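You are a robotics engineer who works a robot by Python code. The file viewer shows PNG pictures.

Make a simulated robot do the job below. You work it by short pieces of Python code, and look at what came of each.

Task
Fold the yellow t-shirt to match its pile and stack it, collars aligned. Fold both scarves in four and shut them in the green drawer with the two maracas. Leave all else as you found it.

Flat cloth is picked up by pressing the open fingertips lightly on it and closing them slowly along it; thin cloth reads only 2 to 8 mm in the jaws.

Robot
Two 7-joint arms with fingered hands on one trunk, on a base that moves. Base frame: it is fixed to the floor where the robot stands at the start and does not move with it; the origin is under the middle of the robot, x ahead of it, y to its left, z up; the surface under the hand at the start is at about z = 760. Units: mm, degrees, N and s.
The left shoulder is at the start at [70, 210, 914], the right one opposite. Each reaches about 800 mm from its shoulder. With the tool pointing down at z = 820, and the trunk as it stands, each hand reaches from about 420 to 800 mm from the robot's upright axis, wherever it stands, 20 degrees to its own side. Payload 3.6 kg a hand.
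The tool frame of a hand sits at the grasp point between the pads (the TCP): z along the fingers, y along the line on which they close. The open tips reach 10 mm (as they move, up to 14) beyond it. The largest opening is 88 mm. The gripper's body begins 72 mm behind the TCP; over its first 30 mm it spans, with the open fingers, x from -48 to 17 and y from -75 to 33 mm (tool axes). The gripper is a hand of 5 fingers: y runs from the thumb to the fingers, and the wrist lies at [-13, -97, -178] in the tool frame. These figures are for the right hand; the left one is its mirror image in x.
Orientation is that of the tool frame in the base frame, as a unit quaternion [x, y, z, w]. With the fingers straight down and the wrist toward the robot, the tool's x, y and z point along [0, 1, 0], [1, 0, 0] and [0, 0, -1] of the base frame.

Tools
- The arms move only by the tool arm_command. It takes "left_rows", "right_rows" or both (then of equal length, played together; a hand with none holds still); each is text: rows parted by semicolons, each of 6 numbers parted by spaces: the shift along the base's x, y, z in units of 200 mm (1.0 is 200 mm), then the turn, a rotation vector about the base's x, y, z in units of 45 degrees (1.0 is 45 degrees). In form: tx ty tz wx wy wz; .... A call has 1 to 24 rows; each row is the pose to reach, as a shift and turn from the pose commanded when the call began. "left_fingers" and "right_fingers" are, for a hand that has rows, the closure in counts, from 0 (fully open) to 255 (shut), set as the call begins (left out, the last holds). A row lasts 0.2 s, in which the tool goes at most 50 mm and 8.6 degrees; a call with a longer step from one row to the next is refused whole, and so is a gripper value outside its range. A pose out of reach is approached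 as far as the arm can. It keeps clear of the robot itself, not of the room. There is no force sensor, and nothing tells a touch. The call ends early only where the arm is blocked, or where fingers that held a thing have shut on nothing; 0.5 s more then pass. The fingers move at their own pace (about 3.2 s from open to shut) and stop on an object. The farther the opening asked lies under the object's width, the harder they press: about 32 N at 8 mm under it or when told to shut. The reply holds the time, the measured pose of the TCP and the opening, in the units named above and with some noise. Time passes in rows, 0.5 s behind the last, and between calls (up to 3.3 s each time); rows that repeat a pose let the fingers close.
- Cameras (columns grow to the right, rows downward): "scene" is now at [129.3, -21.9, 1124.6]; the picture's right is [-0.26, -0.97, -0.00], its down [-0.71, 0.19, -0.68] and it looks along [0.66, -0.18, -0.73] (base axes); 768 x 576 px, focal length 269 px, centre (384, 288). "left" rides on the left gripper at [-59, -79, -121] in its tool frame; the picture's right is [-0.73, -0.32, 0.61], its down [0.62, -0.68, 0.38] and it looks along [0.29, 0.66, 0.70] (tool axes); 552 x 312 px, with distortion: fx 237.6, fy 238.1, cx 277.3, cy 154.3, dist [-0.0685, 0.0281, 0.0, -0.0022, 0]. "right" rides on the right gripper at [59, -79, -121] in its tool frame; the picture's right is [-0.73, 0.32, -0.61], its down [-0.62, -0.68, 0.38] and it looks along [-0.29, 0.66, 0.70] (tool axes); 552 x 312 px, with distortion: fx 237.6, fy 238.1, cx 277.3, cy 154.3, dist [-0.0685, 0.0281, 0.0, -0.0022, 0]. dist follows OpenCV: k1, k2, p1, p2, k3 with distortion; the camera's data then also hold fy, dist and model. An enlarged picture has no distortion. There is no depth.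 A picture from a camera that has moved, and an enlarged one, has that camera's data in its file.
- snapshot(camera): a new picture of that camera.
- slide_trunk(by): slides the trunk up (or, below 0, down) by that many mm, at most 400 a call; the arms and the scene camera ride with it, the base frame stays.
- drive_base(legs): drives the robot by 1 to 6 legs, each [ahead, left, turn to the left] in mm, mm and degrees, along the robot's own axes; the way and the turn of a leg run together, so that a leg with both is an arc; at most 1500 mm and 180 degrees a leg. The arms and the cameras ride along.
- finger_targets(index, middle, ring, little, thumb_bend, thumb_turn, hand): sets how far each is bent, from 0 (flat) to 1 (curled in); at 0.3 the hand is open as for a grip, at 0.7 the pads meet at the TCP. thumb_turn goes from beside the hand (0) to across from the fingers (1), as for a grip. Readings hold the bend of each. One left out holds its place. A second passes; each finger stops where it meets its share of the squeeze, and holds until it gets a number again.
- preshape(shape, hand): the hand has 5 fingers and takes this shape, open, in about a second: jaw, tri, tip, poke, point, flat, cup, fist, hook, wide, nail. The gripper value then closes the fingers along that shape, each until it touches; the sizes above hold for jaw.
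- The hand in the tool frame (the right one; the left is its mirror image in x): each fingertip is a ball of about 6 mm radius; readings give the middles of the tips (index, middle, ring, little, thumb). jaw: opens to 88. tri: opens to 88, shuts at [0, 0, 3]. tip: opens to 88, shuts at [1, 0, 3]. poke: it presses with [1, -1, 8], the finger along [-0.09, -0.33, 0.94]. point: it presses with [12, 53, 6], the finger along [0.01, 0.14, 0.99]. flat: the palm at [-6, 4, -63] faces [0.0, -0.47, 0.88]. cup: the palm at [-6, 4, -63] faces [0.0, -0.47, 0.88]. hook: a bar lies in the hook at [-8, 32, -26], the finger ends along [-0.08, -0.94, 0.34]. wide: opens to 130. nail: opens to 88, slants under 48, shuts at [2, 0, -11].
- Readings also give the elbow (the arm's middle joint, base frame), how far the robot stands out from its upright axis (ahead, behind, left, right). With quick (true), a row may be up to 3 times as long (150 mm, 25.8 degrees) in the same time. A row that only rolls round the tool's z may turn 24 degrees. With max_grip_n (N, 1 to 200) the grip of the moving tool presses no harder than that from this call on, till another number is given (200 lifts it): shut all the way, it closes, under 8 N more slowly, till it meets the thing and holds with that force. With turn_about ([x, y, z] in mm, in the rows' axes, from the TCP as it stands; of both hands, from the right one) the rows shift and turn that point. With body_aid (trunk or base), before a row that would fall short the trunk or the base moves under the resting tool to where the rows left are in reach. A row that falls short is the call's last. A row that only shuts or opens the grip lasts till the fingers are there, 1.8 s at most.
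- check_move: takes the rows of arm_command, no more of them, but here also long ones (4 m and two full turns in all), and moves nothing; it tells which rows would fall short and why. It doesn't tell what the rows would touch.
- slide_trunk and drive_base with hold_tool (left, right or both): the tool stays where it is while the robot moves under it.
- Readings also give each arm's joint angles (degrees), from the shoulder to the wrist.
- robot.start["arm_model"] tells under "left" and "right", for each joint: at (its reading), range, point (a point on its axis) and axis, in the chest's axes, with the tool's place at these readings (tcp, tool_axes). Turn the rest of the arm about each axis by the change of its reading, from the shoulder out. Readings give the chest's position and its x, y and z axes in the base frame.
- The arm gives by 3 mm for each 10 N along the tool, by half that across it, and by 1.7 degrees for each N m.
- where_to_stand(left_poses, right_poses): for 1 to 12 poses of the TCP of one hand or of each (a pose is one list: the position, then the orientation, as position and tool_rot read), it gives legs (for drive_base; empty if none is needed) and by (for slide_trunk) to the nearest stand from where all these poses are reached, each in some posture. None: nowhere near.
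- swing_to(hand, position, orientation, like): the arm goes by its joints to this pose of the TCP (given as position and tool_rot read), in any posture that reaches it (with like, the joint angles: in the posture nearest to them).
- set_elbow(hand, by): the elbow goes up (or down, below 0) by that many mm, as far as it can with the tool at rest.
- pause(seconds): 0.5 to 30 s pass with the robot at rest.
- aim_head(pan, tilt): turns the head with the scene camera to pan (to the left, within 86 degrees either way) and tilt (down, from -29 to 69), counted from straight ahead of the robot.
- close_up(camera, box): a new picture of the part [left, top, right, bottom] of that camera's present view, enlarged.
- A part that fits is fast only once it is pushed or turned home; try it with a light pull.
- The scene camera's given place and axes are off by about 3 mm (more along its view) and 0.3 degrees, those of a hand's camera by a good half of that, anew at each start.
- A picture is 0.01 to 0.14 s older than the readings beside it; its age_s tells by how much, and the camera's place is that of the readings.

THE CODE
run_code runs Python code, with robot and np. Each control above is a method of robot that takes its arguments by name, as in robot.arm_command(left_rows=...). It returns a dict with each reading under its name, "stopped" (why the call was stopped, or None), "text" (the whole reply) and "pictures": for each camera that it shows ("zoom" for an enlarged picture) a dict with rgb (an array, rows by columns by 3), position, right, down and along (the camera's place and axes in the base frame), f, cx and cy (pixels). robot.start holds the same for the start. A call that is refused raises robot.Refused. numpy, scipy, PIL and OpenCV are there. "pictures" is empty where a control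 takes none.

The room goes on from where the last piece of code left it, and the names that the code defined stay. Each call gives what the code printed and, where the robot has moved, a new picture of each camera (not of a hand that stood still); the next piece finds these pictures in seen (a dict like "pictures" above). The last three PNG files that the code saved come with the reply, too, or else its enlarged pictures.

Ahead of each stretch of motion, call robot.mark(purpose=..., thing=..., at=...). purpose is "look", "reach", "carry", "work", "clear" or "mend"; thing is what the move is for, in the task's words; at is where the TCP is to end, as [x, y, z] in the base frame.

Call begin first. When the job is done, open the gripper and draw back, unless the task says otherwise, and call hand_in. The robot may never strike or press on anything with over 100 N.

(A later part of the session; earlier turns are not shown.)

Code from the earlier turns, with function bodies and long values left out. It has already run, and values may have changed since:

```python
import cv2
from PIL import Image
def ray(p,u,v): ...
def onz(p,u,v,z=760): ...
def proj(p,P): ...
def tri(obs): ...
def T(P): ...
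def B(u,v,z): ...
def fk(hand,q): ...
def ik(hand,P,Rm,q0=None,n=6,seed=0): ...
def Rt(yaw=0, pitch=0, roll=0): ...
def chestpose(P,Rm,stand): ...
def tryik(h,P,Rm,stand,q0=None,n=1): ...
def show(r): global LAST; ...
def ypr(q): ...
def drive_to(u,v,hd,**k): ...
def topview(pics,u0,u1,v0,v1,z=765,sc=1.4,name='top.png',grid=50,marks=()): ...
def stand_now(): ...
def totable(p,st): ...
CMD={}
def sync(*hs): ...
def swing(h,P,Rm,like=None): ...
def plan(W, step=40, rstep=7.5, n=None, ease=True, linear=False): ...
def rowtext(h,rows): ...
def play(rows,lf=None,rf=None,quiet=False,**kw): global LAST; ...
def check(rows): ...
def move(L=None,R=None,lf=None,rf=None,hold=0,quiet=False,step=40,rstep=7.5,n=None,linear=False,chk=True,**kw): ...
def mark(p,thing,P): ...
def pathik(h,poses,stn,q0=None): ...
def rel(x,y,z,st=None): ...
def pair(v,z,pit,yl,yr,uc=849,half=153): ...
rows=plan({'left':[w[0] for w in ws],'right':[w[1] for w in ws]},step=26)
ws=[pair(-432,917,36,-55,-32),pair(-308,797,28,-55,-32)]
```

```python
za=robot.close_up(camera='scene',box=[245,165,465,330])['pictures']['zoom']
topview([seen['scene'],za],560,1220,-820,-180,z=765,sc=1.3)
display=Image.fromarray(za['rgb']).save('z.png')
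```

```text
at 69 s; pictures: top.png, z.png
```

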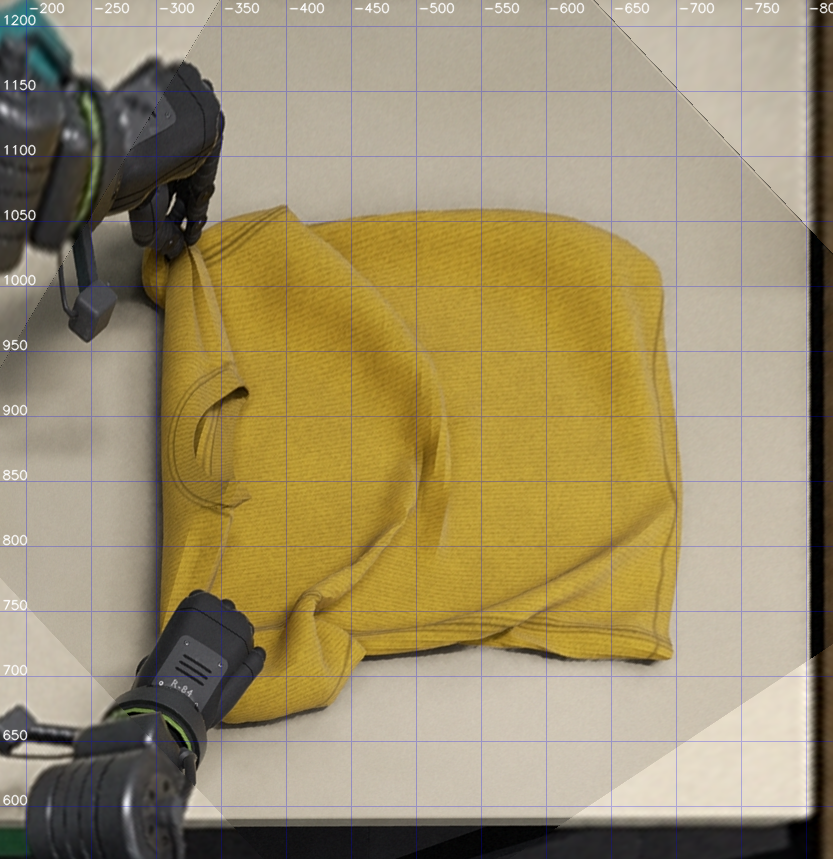

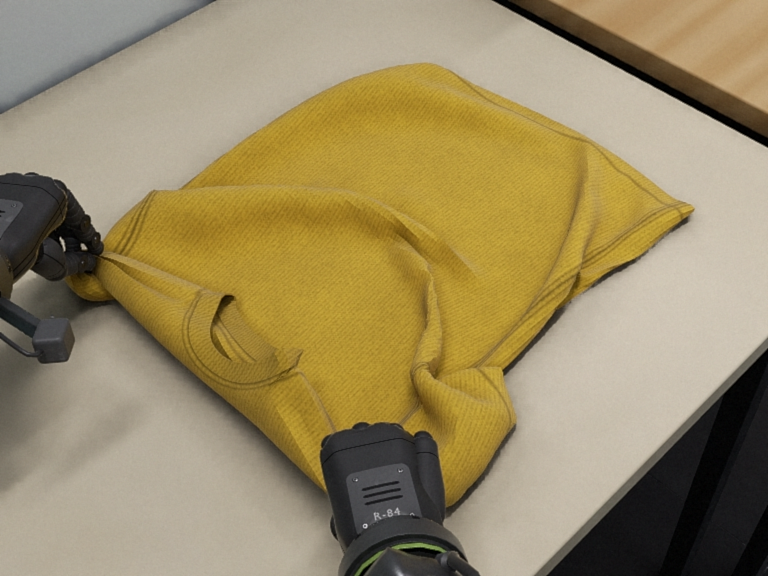

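```python
ws=[pair(-296,777,24,-55,-32,uc=845,half=156)]
r=move(L=[w[0] for w in ws],R=[w[1] for w in ws],step=12,quiet=True)
mark('clear','yellow t-shirt',[1001,-280,850])
r=move(L=[(CMD['left'][0]+[0,0,8],None)],R=[(CMD['right'][0]+[0,0,8],None)],lf=140,rf=140,n=5,chk=False,quiet=True)
ws=[pair(-272,850,15,-50,-25,uc=845,half=156)]
r=move(L=[w[0] for w in ws],R=[w[1] for w in ws],step=25)
za=robot.close_up(camera='scene',box=[235,165,465,338])['pictures']['zoom']
topview([r['pictures']['scene'],za],560,1220,-820,-180,z=765,sc=1.3)
Image.fromarray(za['rgb']).save('z.png')
```

```text
right hand would fall short: row 4 (row 4: the arm would meet the robot's body; short by 13.0 mm and 2.0 degrees; another posture of the arm reaches the last pose; with body_aid the robot looks for a place from which the rows are in reach)
left fingertips at the last pose, as now bent (base frame): [[902.0, -549.0, 853.0], [915.0, -543.0, 854.0], [927.0, -537.0, 856.0], [938.0, -531.0, 867.0], [884.0, -499.0, 839.0]]
right fingertips at the last pose, as now bent (base frame): [[618.0, -455.0, 854.0], [609.0, -466.0, 854.0], [599.0, -476.0, 857.0], [590.0, -486.0, 867.0], [575.0, -426.0, 841.0]]
Traceback (most recent call last):
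  File "code24", line 7, in <module>
    r=move(L=[w[0] for w in ws],R=[w[1] for w in ws],step=25)
  File "code12", line 70, in move
    print(c['text']);raise RuntimeError('unreachable')
                     ^^^^^^^^^^^^^^^^^^^^^^^^^^^^^^^^^
RuntimeError: unreachable
at 73 s; pictures: scene, right, left
```

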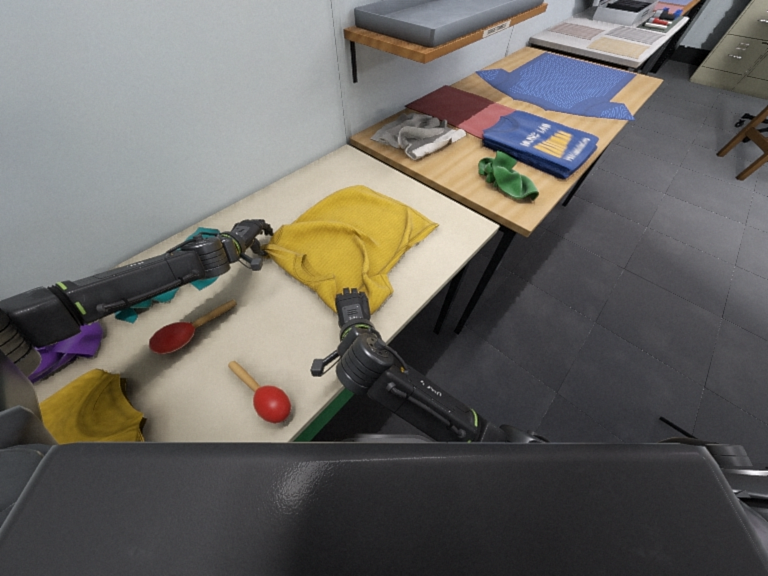

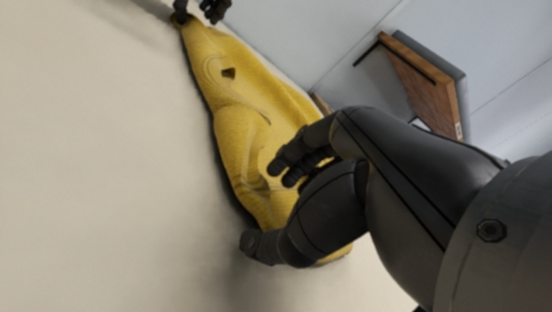

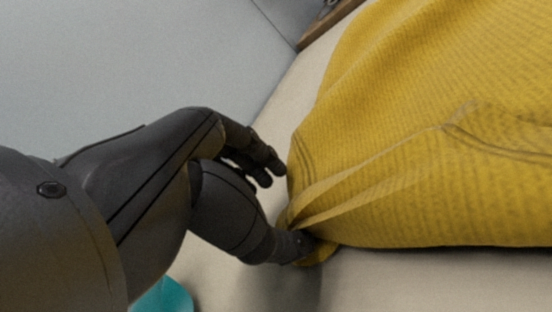

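```python
print(CMD['left'][0],CMD['right'][0])
r=move(L=[([995,-292,850],Rt(-55,20)),([930,-230,960],Rt(-55,20))],R=[([690,-300,850],Rt(-28,20)),([560,-560,960],Rt(-35,20))],step=42)
```

```text
[1001. -296.  785.] [ 689. -296.  785.]
right hand would fall short: row 4, 5, 6, 7, 8, 9, 10, 11, 12, 13 (row 4: the arm would meet the robot's body; short by 15.0 mm and 1.0 degrees; another posture of the arm reaches the last pose; with body_aid the robot looks for a place from which the rows are in reach)
left fingertips at the last pose, as now bent (base frame): [[842.0, -490.0, 965.0], [855.0, -485.0, 966.0], [868.0, -480.0, 969.0], [880.0, -474.0, 979.0], [829.0, -441.0, 947.0]]
right fingertips at the last pose, as now bent (base frame): [[415.0, -703.0, 966.0], [404.0, -712.0, 966.0], [393.0, -720.0, 969.0], [382.0, -727.0, 979.0], [379.0, -668.0, 949.0]]
Traceback (most recent call last):
  File "code25", line 3, in <module>
    r=move(L=[([995,-292,850],Rt(-55,20)),([930,-230,960],Rt(-55,20))],R=[([690,-300,850],Rt(-28,20)),([560,-560,960],Rt(-35,20))],step=42)
  File "code12", line 70, in move
    print(c['text']);raise RuntimeError('unreachable')
                     ^^^^^^^^^^^^^^^^^^^^^^^^^^^^^^^^^
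RuntimeError: unreachable
at 73 s; pictures: scene
```

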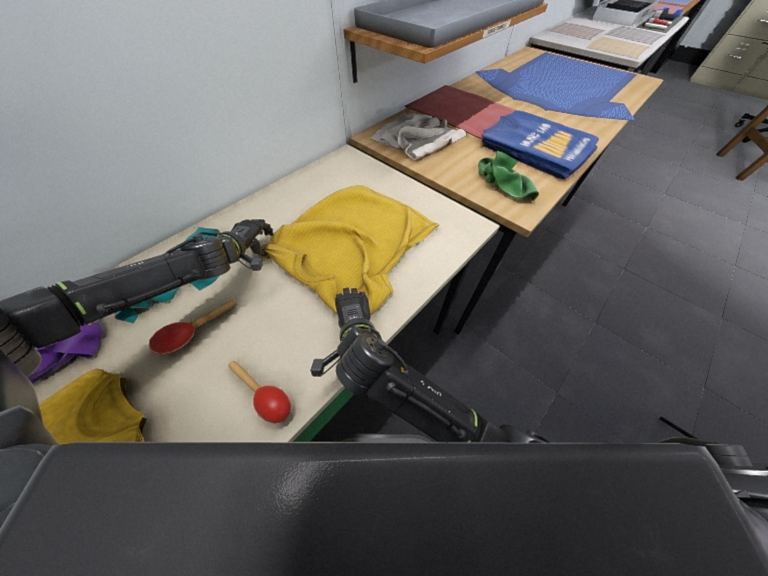

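```python
Lw=[([995,-292,850],Rt(-55,22)),([900,-190,960],Rt(-55,25))]
for Rw in ([([692,-310,850],Rt(-25,35)),([600,-560,960],Rt(-35,35))],[([700,-330,850],Rt(-20,32)),([560,-600,960],Rt(-40,30))],[([700,-330,850],Rt(-10,32)),([520,-600,960],Rt(-40,25))]):
    rows=plan({'left':Lw,'right':Rw},step=42)
    if check(rows):
        r=play(rows);break
```

```text
check 12 ['every row is in reach']
t 76.1 stopped None base [351.4 -54.3] -46.9 zc 1114.8
  left [ 900.1 -188.4  960.5] ypr [-54.9  24.9  -0. ] gap 40.0 q [ 83.8  93.7 -91.6 136.3  32.7 -39.9  62.6] el [ 784.9  242.3 1113. ]
  right [ 601.1 -558.7  960.3] ypr [-35.2  35.1   0.1] gap 40.3 q [ 20.9  35.5 -20.4 131.6  14.1 -65.9  31.8] el [ 202.3 -450.7  886. ]
  >> ["left joints allow a turn about the tool's z of: [10.0, -40.0]", "right joints allow a turn about the tool's z of: [30.0, -270.0]"]
at 76 s; pictures: scene, right, left
```

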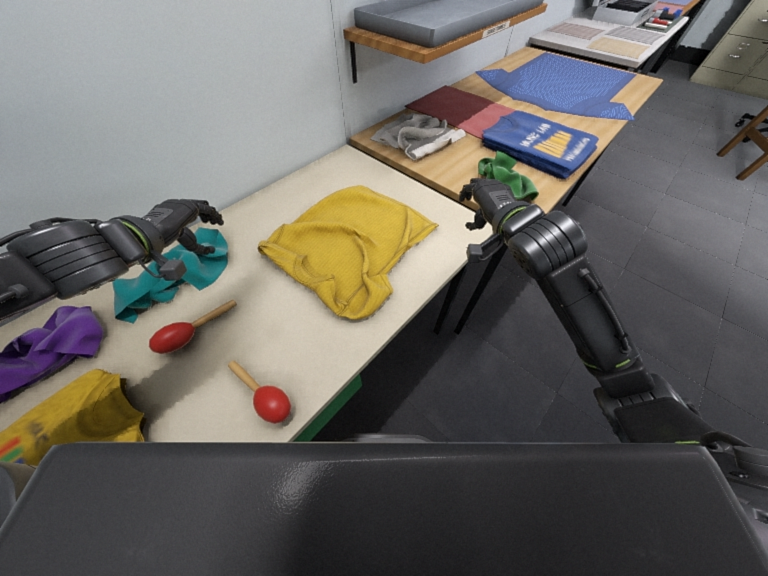

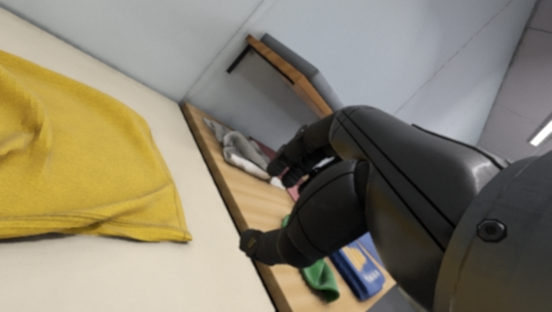

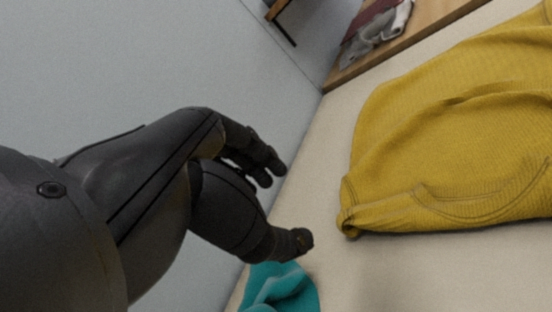

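```python
s5=seen['scene']
za=robot.close_up(camera='scene',box=[245,172,453,328])['pictures']['zoom']
zl=robot.close_up(camera='left',box=[320,80,552,260])['pictures']['zoom']
topview([s5,za],600,1120,-740,-240,z=768,sc=1.8)
Image.fromarray(za['rgb']).save('z.png');Image.fromarray(zl['rgb']).save('z2.png')
```

```text
at 76 s; pictures: top.png, z.png, z2.png
```

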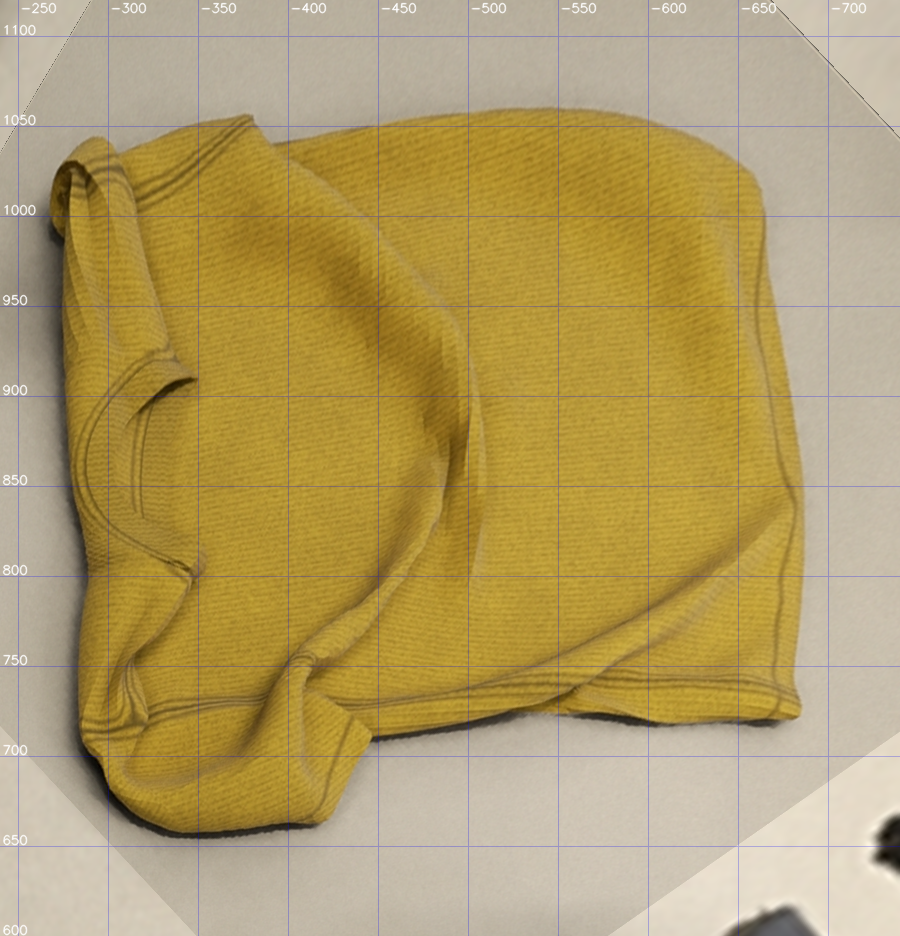

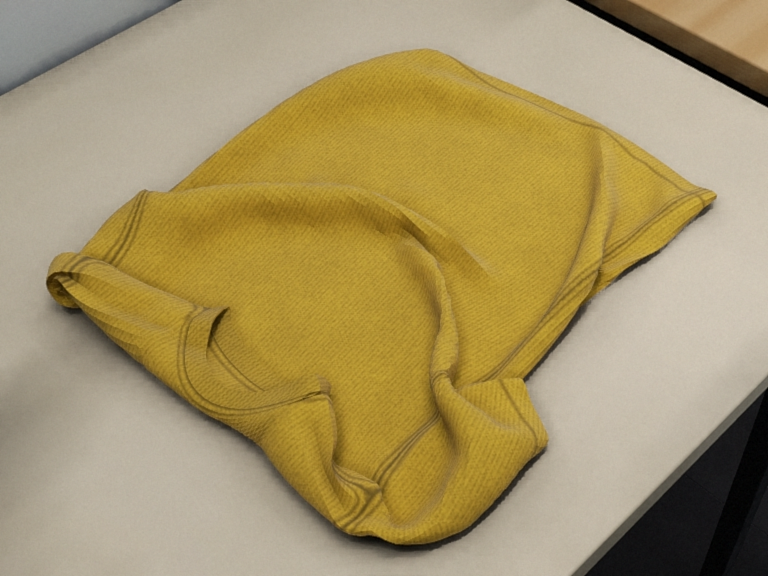

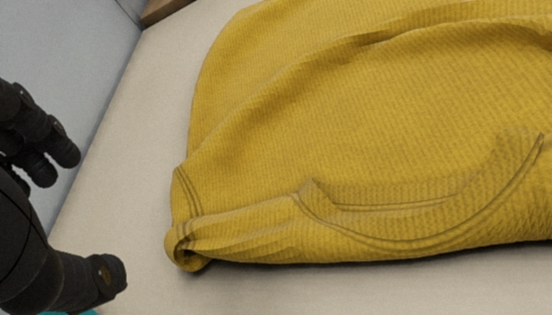

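```python
mark('mend','yellow t-shirt',[863,-141,960])
r=drive_to(385,-440,0);sync()
s6=r['pictures']['scene'] if r['pictures'] else robot.snapshot(camera='scene')['pictures']['scene']
zb=robot.close_up(camera='scene',box=[290,205,510,370])['pictures']['zoom']
```

```text
leg [ 189.6 -350.2] 46.900000000000006
t 79.0 stopped None base [ 381.4 -446.1] -0.5 zc 1114.8
  left [ 856.5 -141.   960.2] ypr [-8.5 24.9  0.1] gap 40.0 q [ 83.8  93.7 -91.6 136.3  32.6 -39.9  62.6] el [ 465.    73.5 1113. ]
  right [ 917.9 -612.5  959.4] ypr [11.2 35.   0.1] gap 40.3 q [ 20.8  35.5 -20.4 131.6  13.9 -65.9  31.8] el [ 564.3 -825.9  886. ]
at 79 s; pictures: scene, right, left, 070_zoom.png
```

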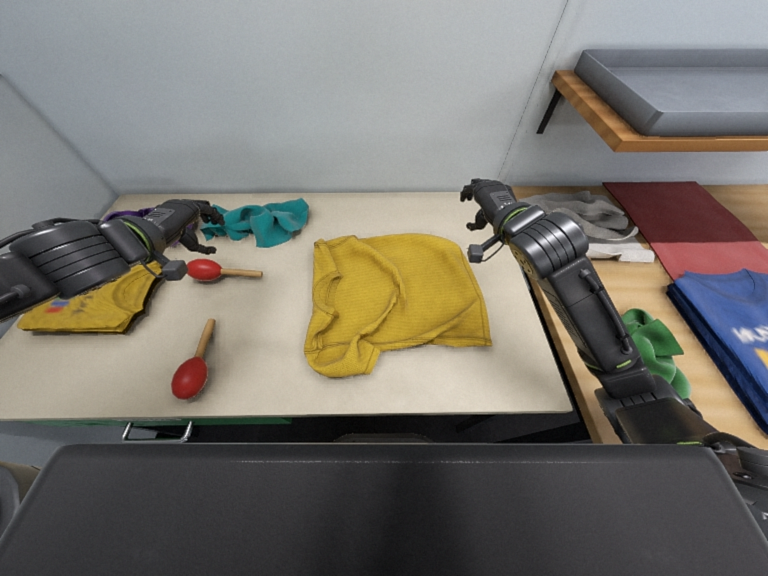

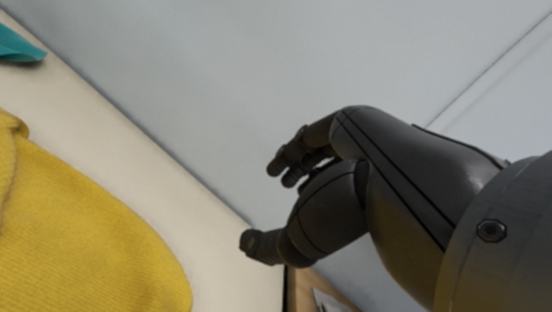

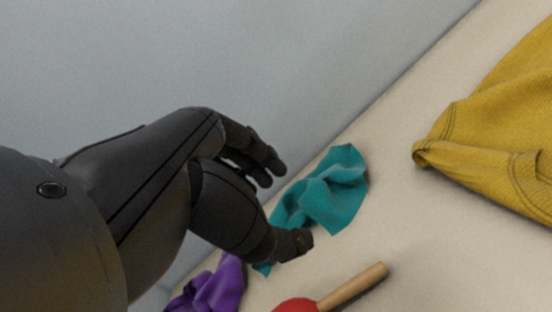

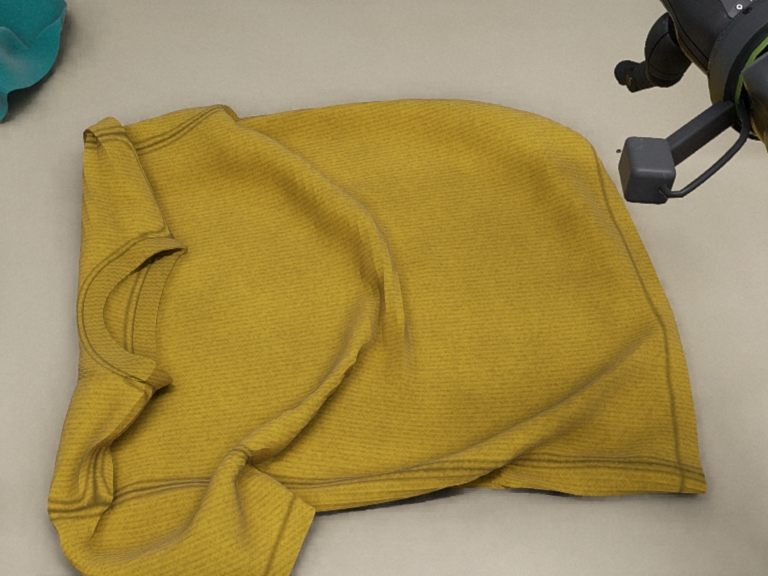

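```python
for n,o in dict(farTip=[(za,227,306),(zb,187,249)],nearTip=[(za,328,392),(zb,172,382)],hemNear=[(za,716,197),(zb,706,492)],farArm=[(za,147,191),(zb,222,106)],slv=[(za,523,379),(zb,314,511)],knot=[(za,441,374),(zb,240,450)],nearSh=[(za,380,490),(zb,113,500)],farSh=[(za,66,272),(zb,97,138)]).items():
    X,e=tri(o);print(n,T(X),np.array(e))
topview([s6,zb],600,1120,-740,-240,z=768,sc=1.8)
```

```text
farTip [ 907.3 -347.8  771.3] [1.1 1.1]
nearTip [ 797.3 -346.6  772.7] [0.2 0.2]
hemNear [ 718.7 -676.6  773. ] [0. 0.]
farArm [1025.2 -369.   793.5] [0.6 0.6]
slv [ 704.8 -439.2  781.9] [0.8 0.8]
knot [ 736.4 -395.6  800.5] [0.2 0.2]
nearSh [ 715.7 -318.2  773.9] [1. 1.]
farSh [ 987.4 -279.3  801.7] [1. 1.]
at 79 s; pictures: top.png
```

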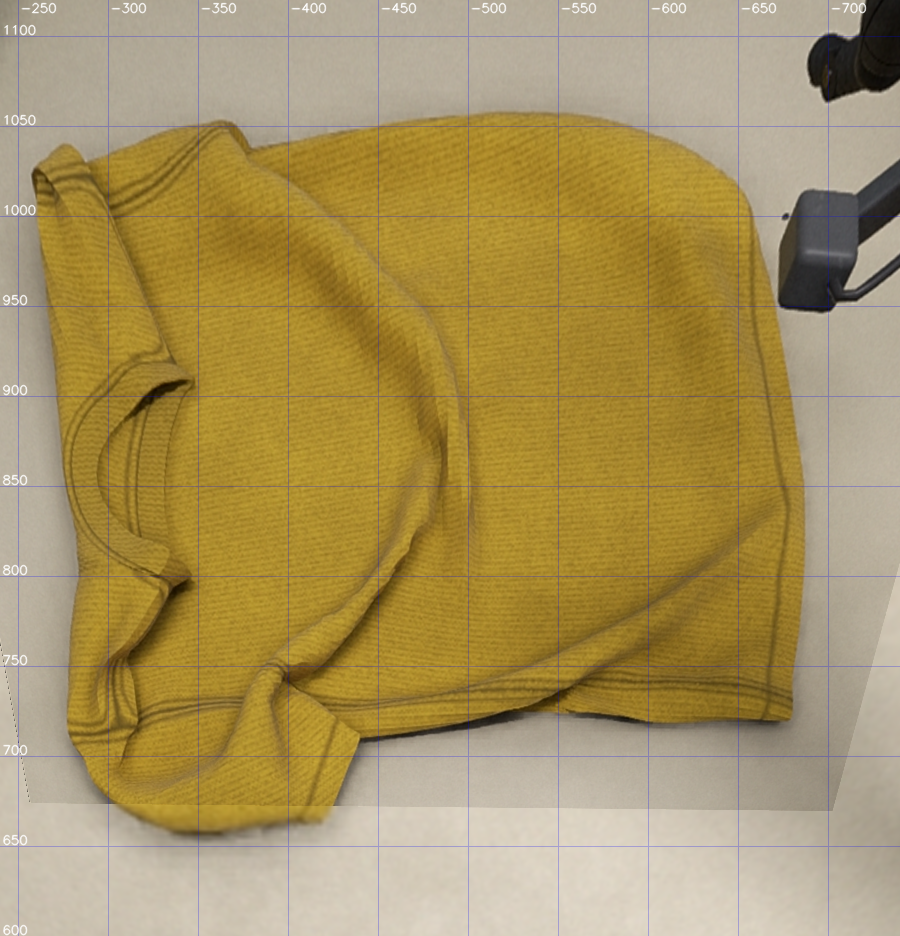

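```python
mark('mend','yellow t-shirt',[915,-335,779])
r=move(L=[([900,-280,890],Rt(-45,10)),([915,-332,825],Rt(-65,0))],R=[([895,-650,890],Rt(45,12)),([885,-668,825],Rt(65,0))],step=42,lf=140,rf=130)
def overlay(p,pts,name,up=2):
    im=cv2.resize(np.ascontiguousarray(p['rgb']),None,fx=up,fy=up,interpolation=cv2.INTER_CUBIC)
    for i,P in enumerate(pts):
        x,y=proj(p,B(*P))[0]*up
        cv2.drawMarker(im,(int(x),int(y)),[(255,0,0),(0,255,255),(0,255,0),(255,0,255),(255,255,255)][i%5],cv2.MARKER_CROSS,14,1)
    Image.fromarray(im).save(name)
overlay(r['pictures']['left'],[(907,-348,771),(915,-332,779)],'l.png')
overlay(r['pictures']['right'],[(885,-668,765)],'r.png')
```

```text
t 82.4 stopped None base [ 381.4 -446.1] -0.5 zc 1113.9
  left [ 915.  -330.8  824. ] ypr [-65.    0.3  -0. ] gap 40.0 q [ 81.9  46.4 -98.8  96.   95.3 -40.1 -20.6] el [ 683.8  -33.9 1077. ]
  right [ 884.6 -668.5  824.9] ypr [65.1  0.3  0.1] gap 42.3 q [ 37.5  51.6 -37.9  99.4  83.1 -69.5 -36.9] el [ 590.  -886.3  966. ]
  >> ["left joints allow a turn about the tool's z of: [70.0, -160.0]", "right joints allow a turn about the tool's z of: [70.0, -80.0]"]
Traceback (most recent call last):
  File "code30", line 10, in <module>
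    overlay(r['pictures']['left'],[(907,-348,771),(915,-332,779)],'l.png')
            ~~~~~~~~~~~~~^^^^^^^^
KeyError: 'left'
at 82 s; pictures: scene, right, left
```

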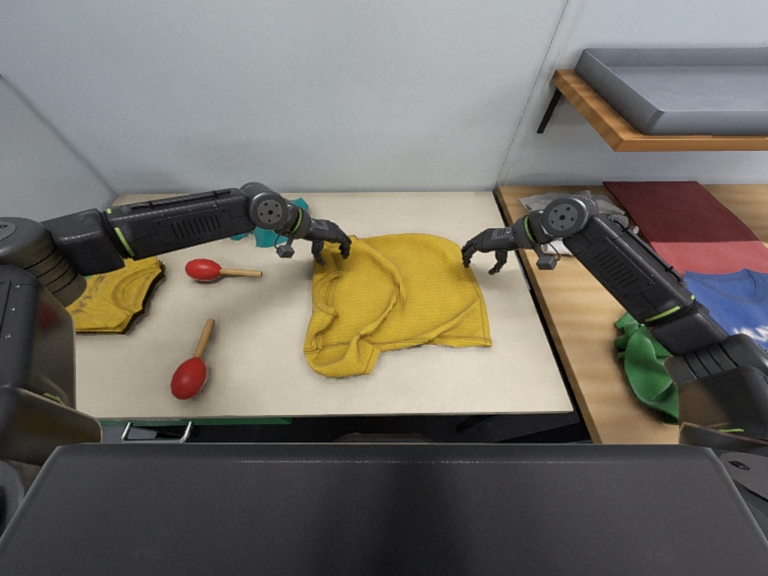

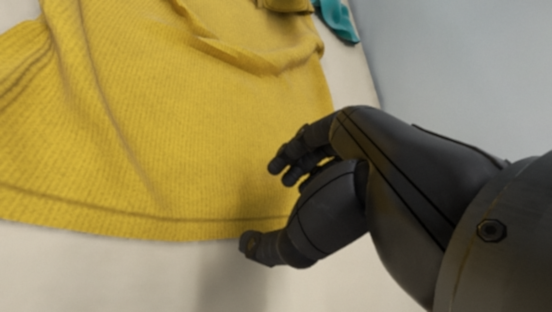

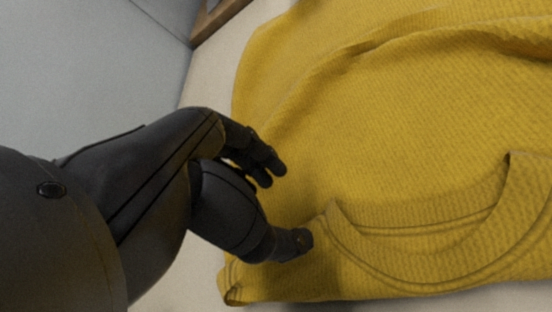

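```python
l7=seen['left'];r7=seen['right']
zl=robot.close_up(camera='left',box=[240,140,480,276])['pictures']['zoom']
overlay(zl,[(907,-348,771),(915,-332,779)],'l.png')
overlay(r7,[(885,-668,765)],'r.png')
print(T(tri([(l7,333,198),(zb,187,249)])[0]),T(tri([(l7,326,213),(zb,170,236)])[0]),T(tri([(l7,508,152),(zb,172,382)])[0]))
```

```text
[ 908.7 -346.4  765.1] [ 914.5 -334.   771.3] [ 794.1 -347.1  778.2]
at 82 s; pictures: l.png, r.png
```

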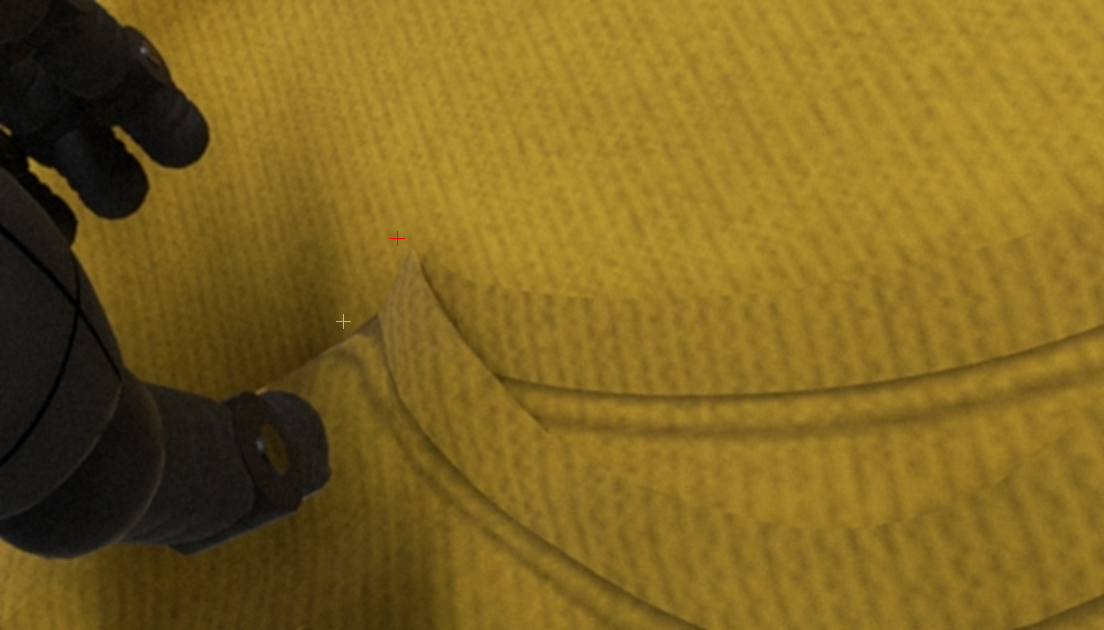

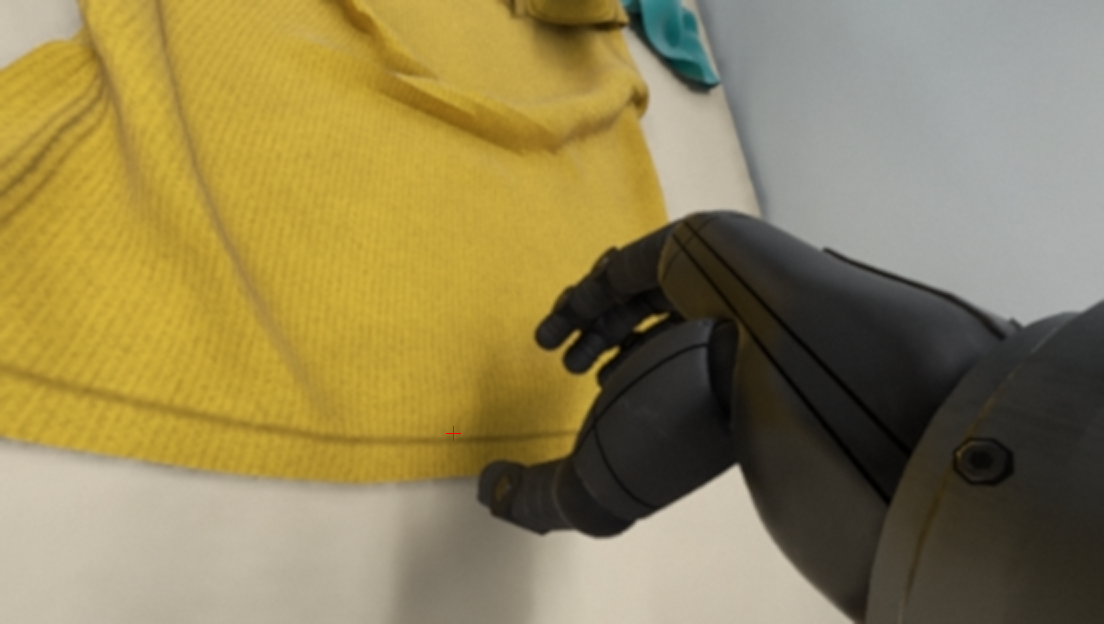

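```python
def grip(lf=None,rf=None,hold=5,**kw):
    rows={}
    if lf is not None: rows['left']=[CMD['left']]*hold
    if rf is not None: rows['right']=[CMD['right']]*hold
    return play(rows,lf,rf,**kw)
r=move(L=[([917,-328,792],Rt(-65,0)),([917,-328,776],None)],R=[([885,-661,790],Rt(65,1.5)),([885,-661,768],None)],step=14,lf=150,rf=135)
r=grip(255,255,hold=1)
r=move(L=[([915,-318,806],None)],R=[([885,-664,790],None)],step=12)
```

```text
t 84.1 stopped None base [ 381.4 -446.1] -0.5 zc 1114.1
  left [ 916.6 -327.   775.8] ypr [-65.    0.3  -0. ] gap 36.2 q [ 75.9  44.5 -98.9  91.1  94.6 -36.3 -25.1] el [ 684.9  -41.9 1051. ]
  right [ 884.7 -661.6  770.4] ypr [65.1  1.6 -0.1] gap 42.3 q [ 32.6  48.8 -39.2  94.9  81.1 -63.2 -42.3] el [ 581.8 -875.1  944. ]
  >> ["left joints allow a turn about the tool's z of: [70.0, -10.0]", "right joints allow a turn about the tool's z of: [80.0, -90.0]"]
t 86.9 stopped None base [ 381.3 -446.1] -0.5 zc 1114.0
  left [ 916.5 -326.8  776.1] ypr [-65.    0.3  -0. ] gap 0.0 q [ 75.9  44.5 -98.9  91.   94.7 -36.3 -25.1] el [ 685.2  -42.8 1051. ]
  right [ 884.5 -660.9  771.1] ypr [65.2  1.5 -0.2] gap 0.0 q [ 32.7  48.7 -39.3  94.9  81.  -63.3 -42.2] el [ 582.7 -874.8  944. ]
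  >> ["left joints allow a turn about the tool's z of: [70.0, -10.0]", "right joints allow a turn about the tool's z of: [80.0, -90.0]"]
t 88.9 stopped None base [ 381.4 -446.1] -0.5 zc 1114.6
  left [ 915.1 -317.   805.3] ypr [-65.    0.3  -0. ] gap 0.0 q [ 79.6  47.4 -99.   94.4  96.5 -38.6 -24.6] el [ 678.6  -30.1 1069. ]
  right [ 884.4 -664.2  790.2] ypr [65.1  1.5 -0.1] gap 0.0 q [ 33.8  50.1 -38.4  96.9  81.9 -65.2 -40.5] el [ 583.1 -879.9  952. ]
  >> ["left joints allow a turn about the tool's z of: [70.0, -170.0]", "right joints allow a turn about the tool's z of: [80.0, -90.0]"]
at 89 s; pictures: scene, right, left
```

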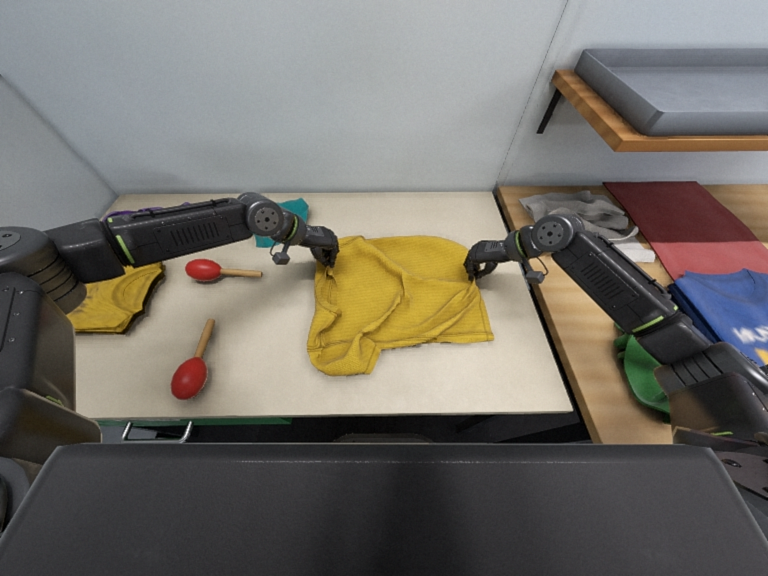

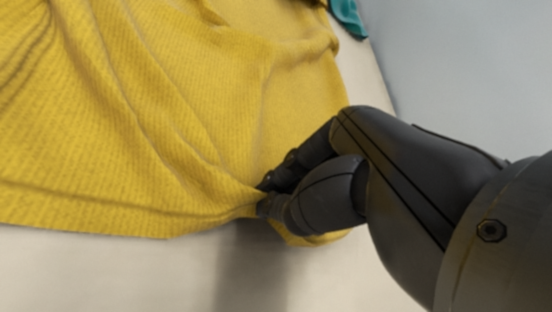

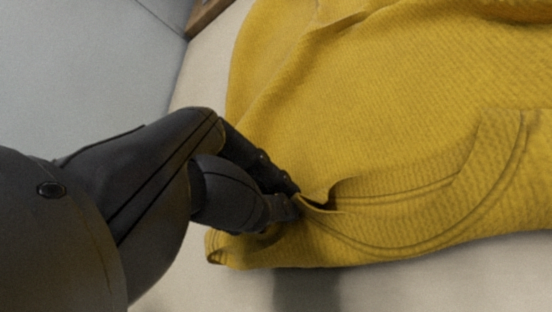

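```python
mark('mend','yellow t-shirt',[915,-245,790])
r=move(L=[([915,-285,818],None),([915,-248,795],None)],R=[([880,-682,785],None),([875,-698,780],None)],step=14)
zb=robot.close_up(camera='scene',box=[270,205,530,400])['pictures']['zoom']
```

```text
t 92.3 stopped None base [ 381.4 -446.1] -0.5 zc 1114.6
  left [ 914.8 -247.4  794. ] ypr [-65.    0.3  -0.1] gap 0.0 q [ 75.   54.9 -94.7  91.3 104.7 -41.5 -40. ] el [ 647.3   -2.4 1061. ]
  right [ 874.6 -698.3  779.8] ypr [65.1  1.5 -0.1] gap 0.0 q [ 30.2  53.9 -36.1  95.6  86.1 -63.9 -46.3] el [ 565.2 -894.1  958. ]
  >> ["left joints allow a turn about the tool's z of: [70.0, -20.0]", "right joints allow a turn about the tool's z of: [80.0, -90.0]"]
at 92 s; pictures: scene, right, left, 084_zoom.png
```

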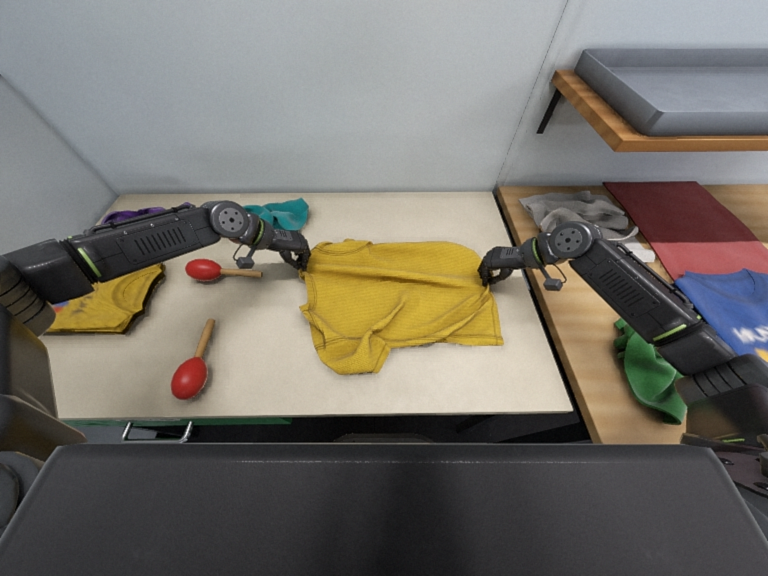

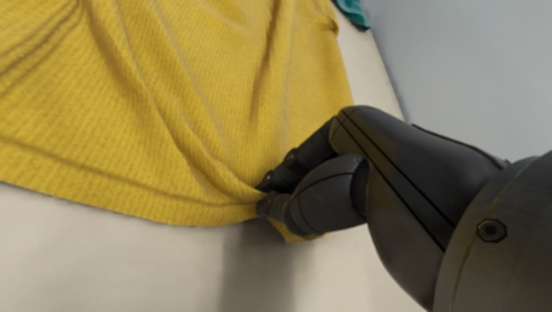

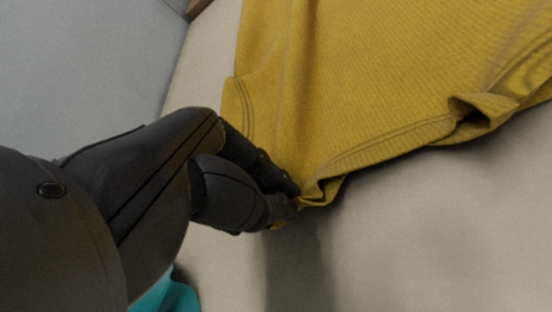

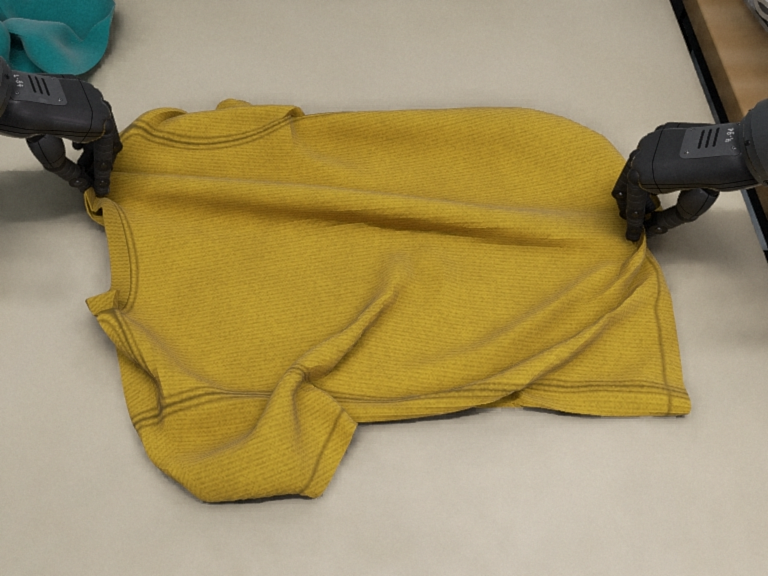

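```python
r=move(L=[([918,-252,774],None)],R=[([878,-709,773],None)],step=10,quiet=True)
mark('clear','yellow t-shirt',[860,-250,880])
r=move(L=[(CMD['left'][0]+[0,0,6],None)],R=[(CMD['right'][0]+[0,0,6],None)],lf=140,rf=140,n=4,chk=False,quiet=True)
r=move(L=[([918,-245,825],Rt(-62,0)),([900,-200,890],Rt(-45,0))],R=[([878,-712,825],Rt(62,0)),([880,-745,890],Rt(45,0))],step=35)
s7=robot.snapshot(camera='scene')['pictures']['scene']
zb=robot.close_up(camera='scene',box=[280,205,530,392])['pictures']['zoom']
topview([s7,zb],600,1120,-760,-200,z=766,sc=1.7)
Image.fromarray(zb['rgb']).save('z.png')
```

```text
t 96.8 stopped None base [ 381.4 -446.1] -0.5 zc 1115.0
  left [ 899.7 -198.8  889.4] ypr [-44.9   0.1  -0.1] gap 40.1 q [ 89.   68.3 -97.3 106.7  92.2 -45.3  -8.1] el [ 595.7   38.5 1109. ]
  right [ 880.1 -745.5  890.3] ypr [45.1  0.1  0.1] gap 39.8 q [ 35.1  64.5 -29.4 105.6  83.8 -67.9 -19.4] el [ 550.3 -927.1 1011. ]
  >> ["left joints allow a turn about the tool's z of: [80.0, -140.0]", "right joints allow a turn about the tool's z of: [60.0, -50.0]"]
at 97 s; pictures: scene, right, left, top.png, z.png
```

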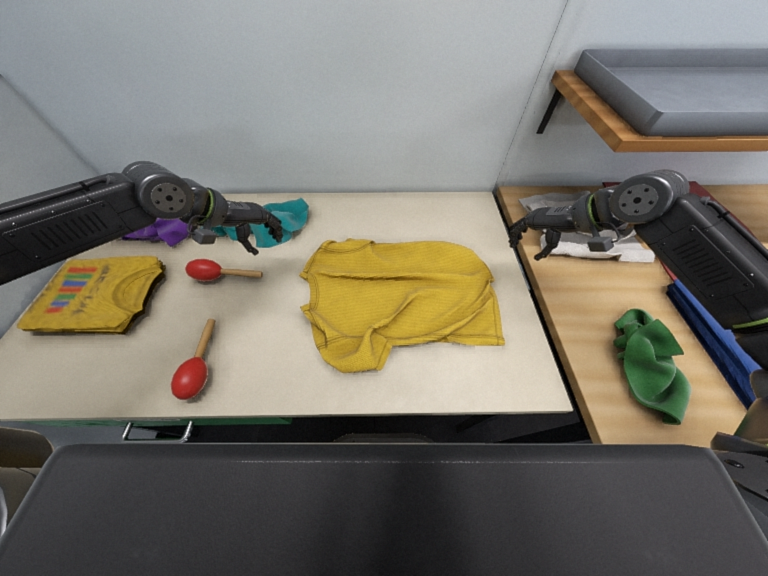

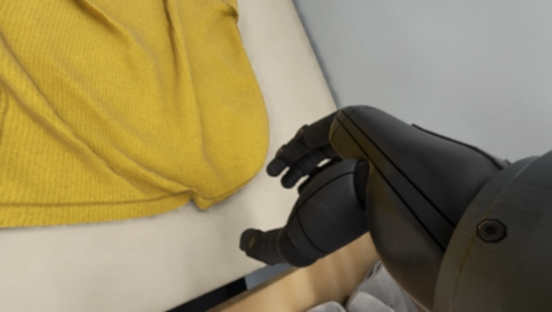

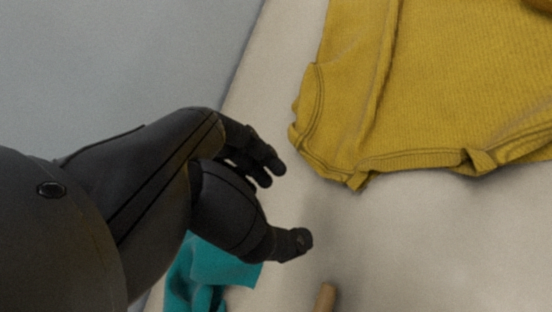

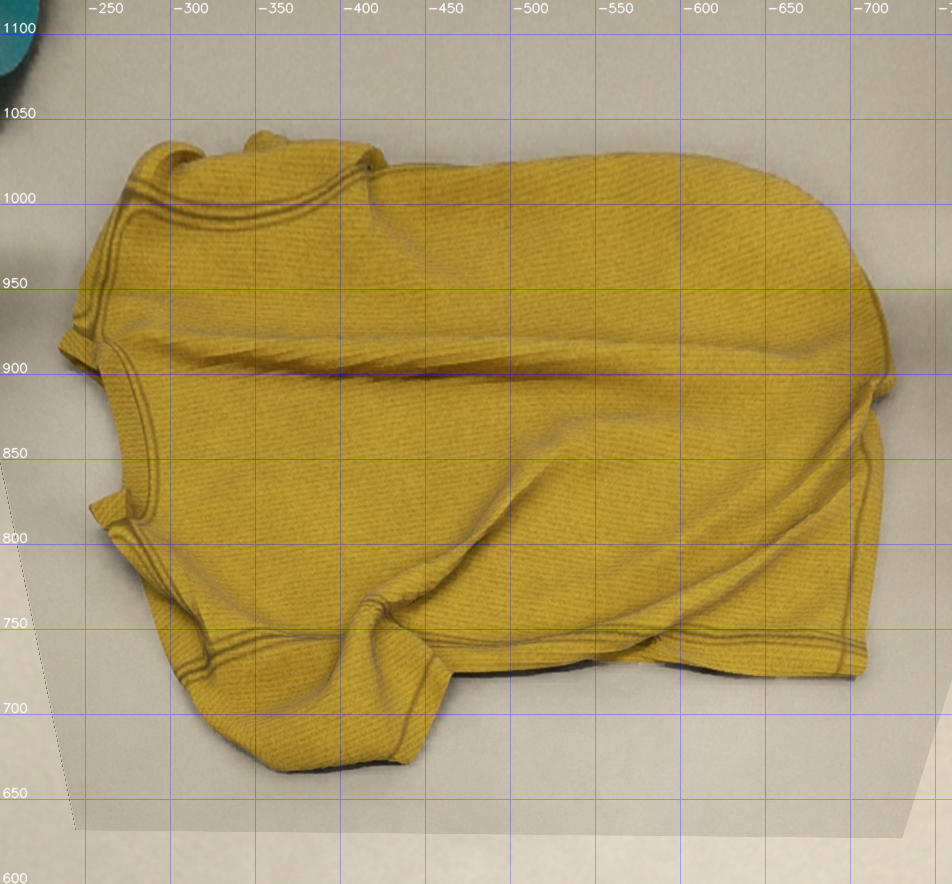

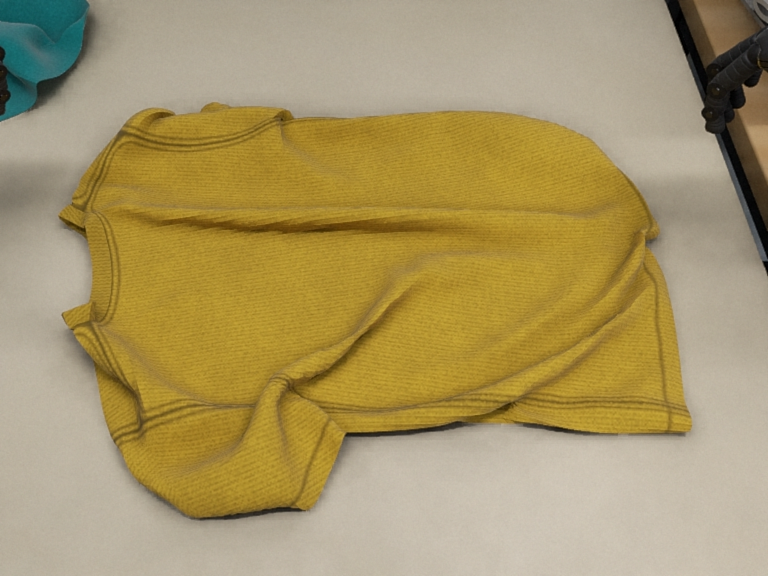

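```python
mark('reach','yellow t-shirt',[682,-425,770])
r=drive_to(235,-530,0);sync()
r=move(L=[([700,-400,850],Rt(-30,0)),([684,-424,820],Rt(-25,0))],R=[([735,-720,850],Rt(35,0)),([738,-692,820],Rt(35,0))],step=35,lf=145,rf=145)
s8=robot.snapshot(camera='scene')['pictures']['scene']
zl=robot.close_up(camera='left',box=[220,120,520,290])['pictures']['zoom']
zr=robot.close_up(camera='right',box=[60,120,360,290])['pictures']['zoom']
overlay(zl,[(672,-440,768),(684,-424,765)],'l.png')
overlay(zr,[(722,-705,765),(738,-692,765)],'r.png')
```

```text
leg [-146.   -84.5] 0.5
t 99.1 stopped None base [ 233.2 -529.7] 0.1 zc 1115.0
  left [ 752.5 -281.3  889.4] ypr [-44.5   0.1  -0.1] gap 40.1 q [ 89.   68.3 -97.2 106.7  92.3 -45.3  -8.2] el [ 446.8  -46.5 1109. ]
  right [ 736.7 -827.8  890.2] ypr [45.7  0.1  0.1] gap 39.8 q [ 35.1  64.6 -29.4 105.8  83.8 -67.9 -19.3] el [  408.7 -1012.3  1011. ]
t 101.0 stopped None base [ 233.2 -529.7] 0.1 zc 1115.4
  left [ 684.  -424.3  820.5] ypr [-25.   -0.3  -0. ] gap 38.2 q [ 76.9  51.3 -99.5 126.9  37.5 -60.   65.3] el [ 514.1  -99.7 1062. ]
  right [ 737.6 -692.1  820.1] ypr [35.2  0.1  0.2] gap 38.2 q [ 34.5  46.7 -41.9 113.5  50.6 -67.7  12.5] el [ 450.2 -951.3  943. ]
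  >> ["left joints allow a turn about the tool's z of: [200.0, -120.0]", "right joints allow a turn about the tool's z of: [30.0, -120.0]"]
at 101 s; pictures: scene, right, left, l.png, r.png
```

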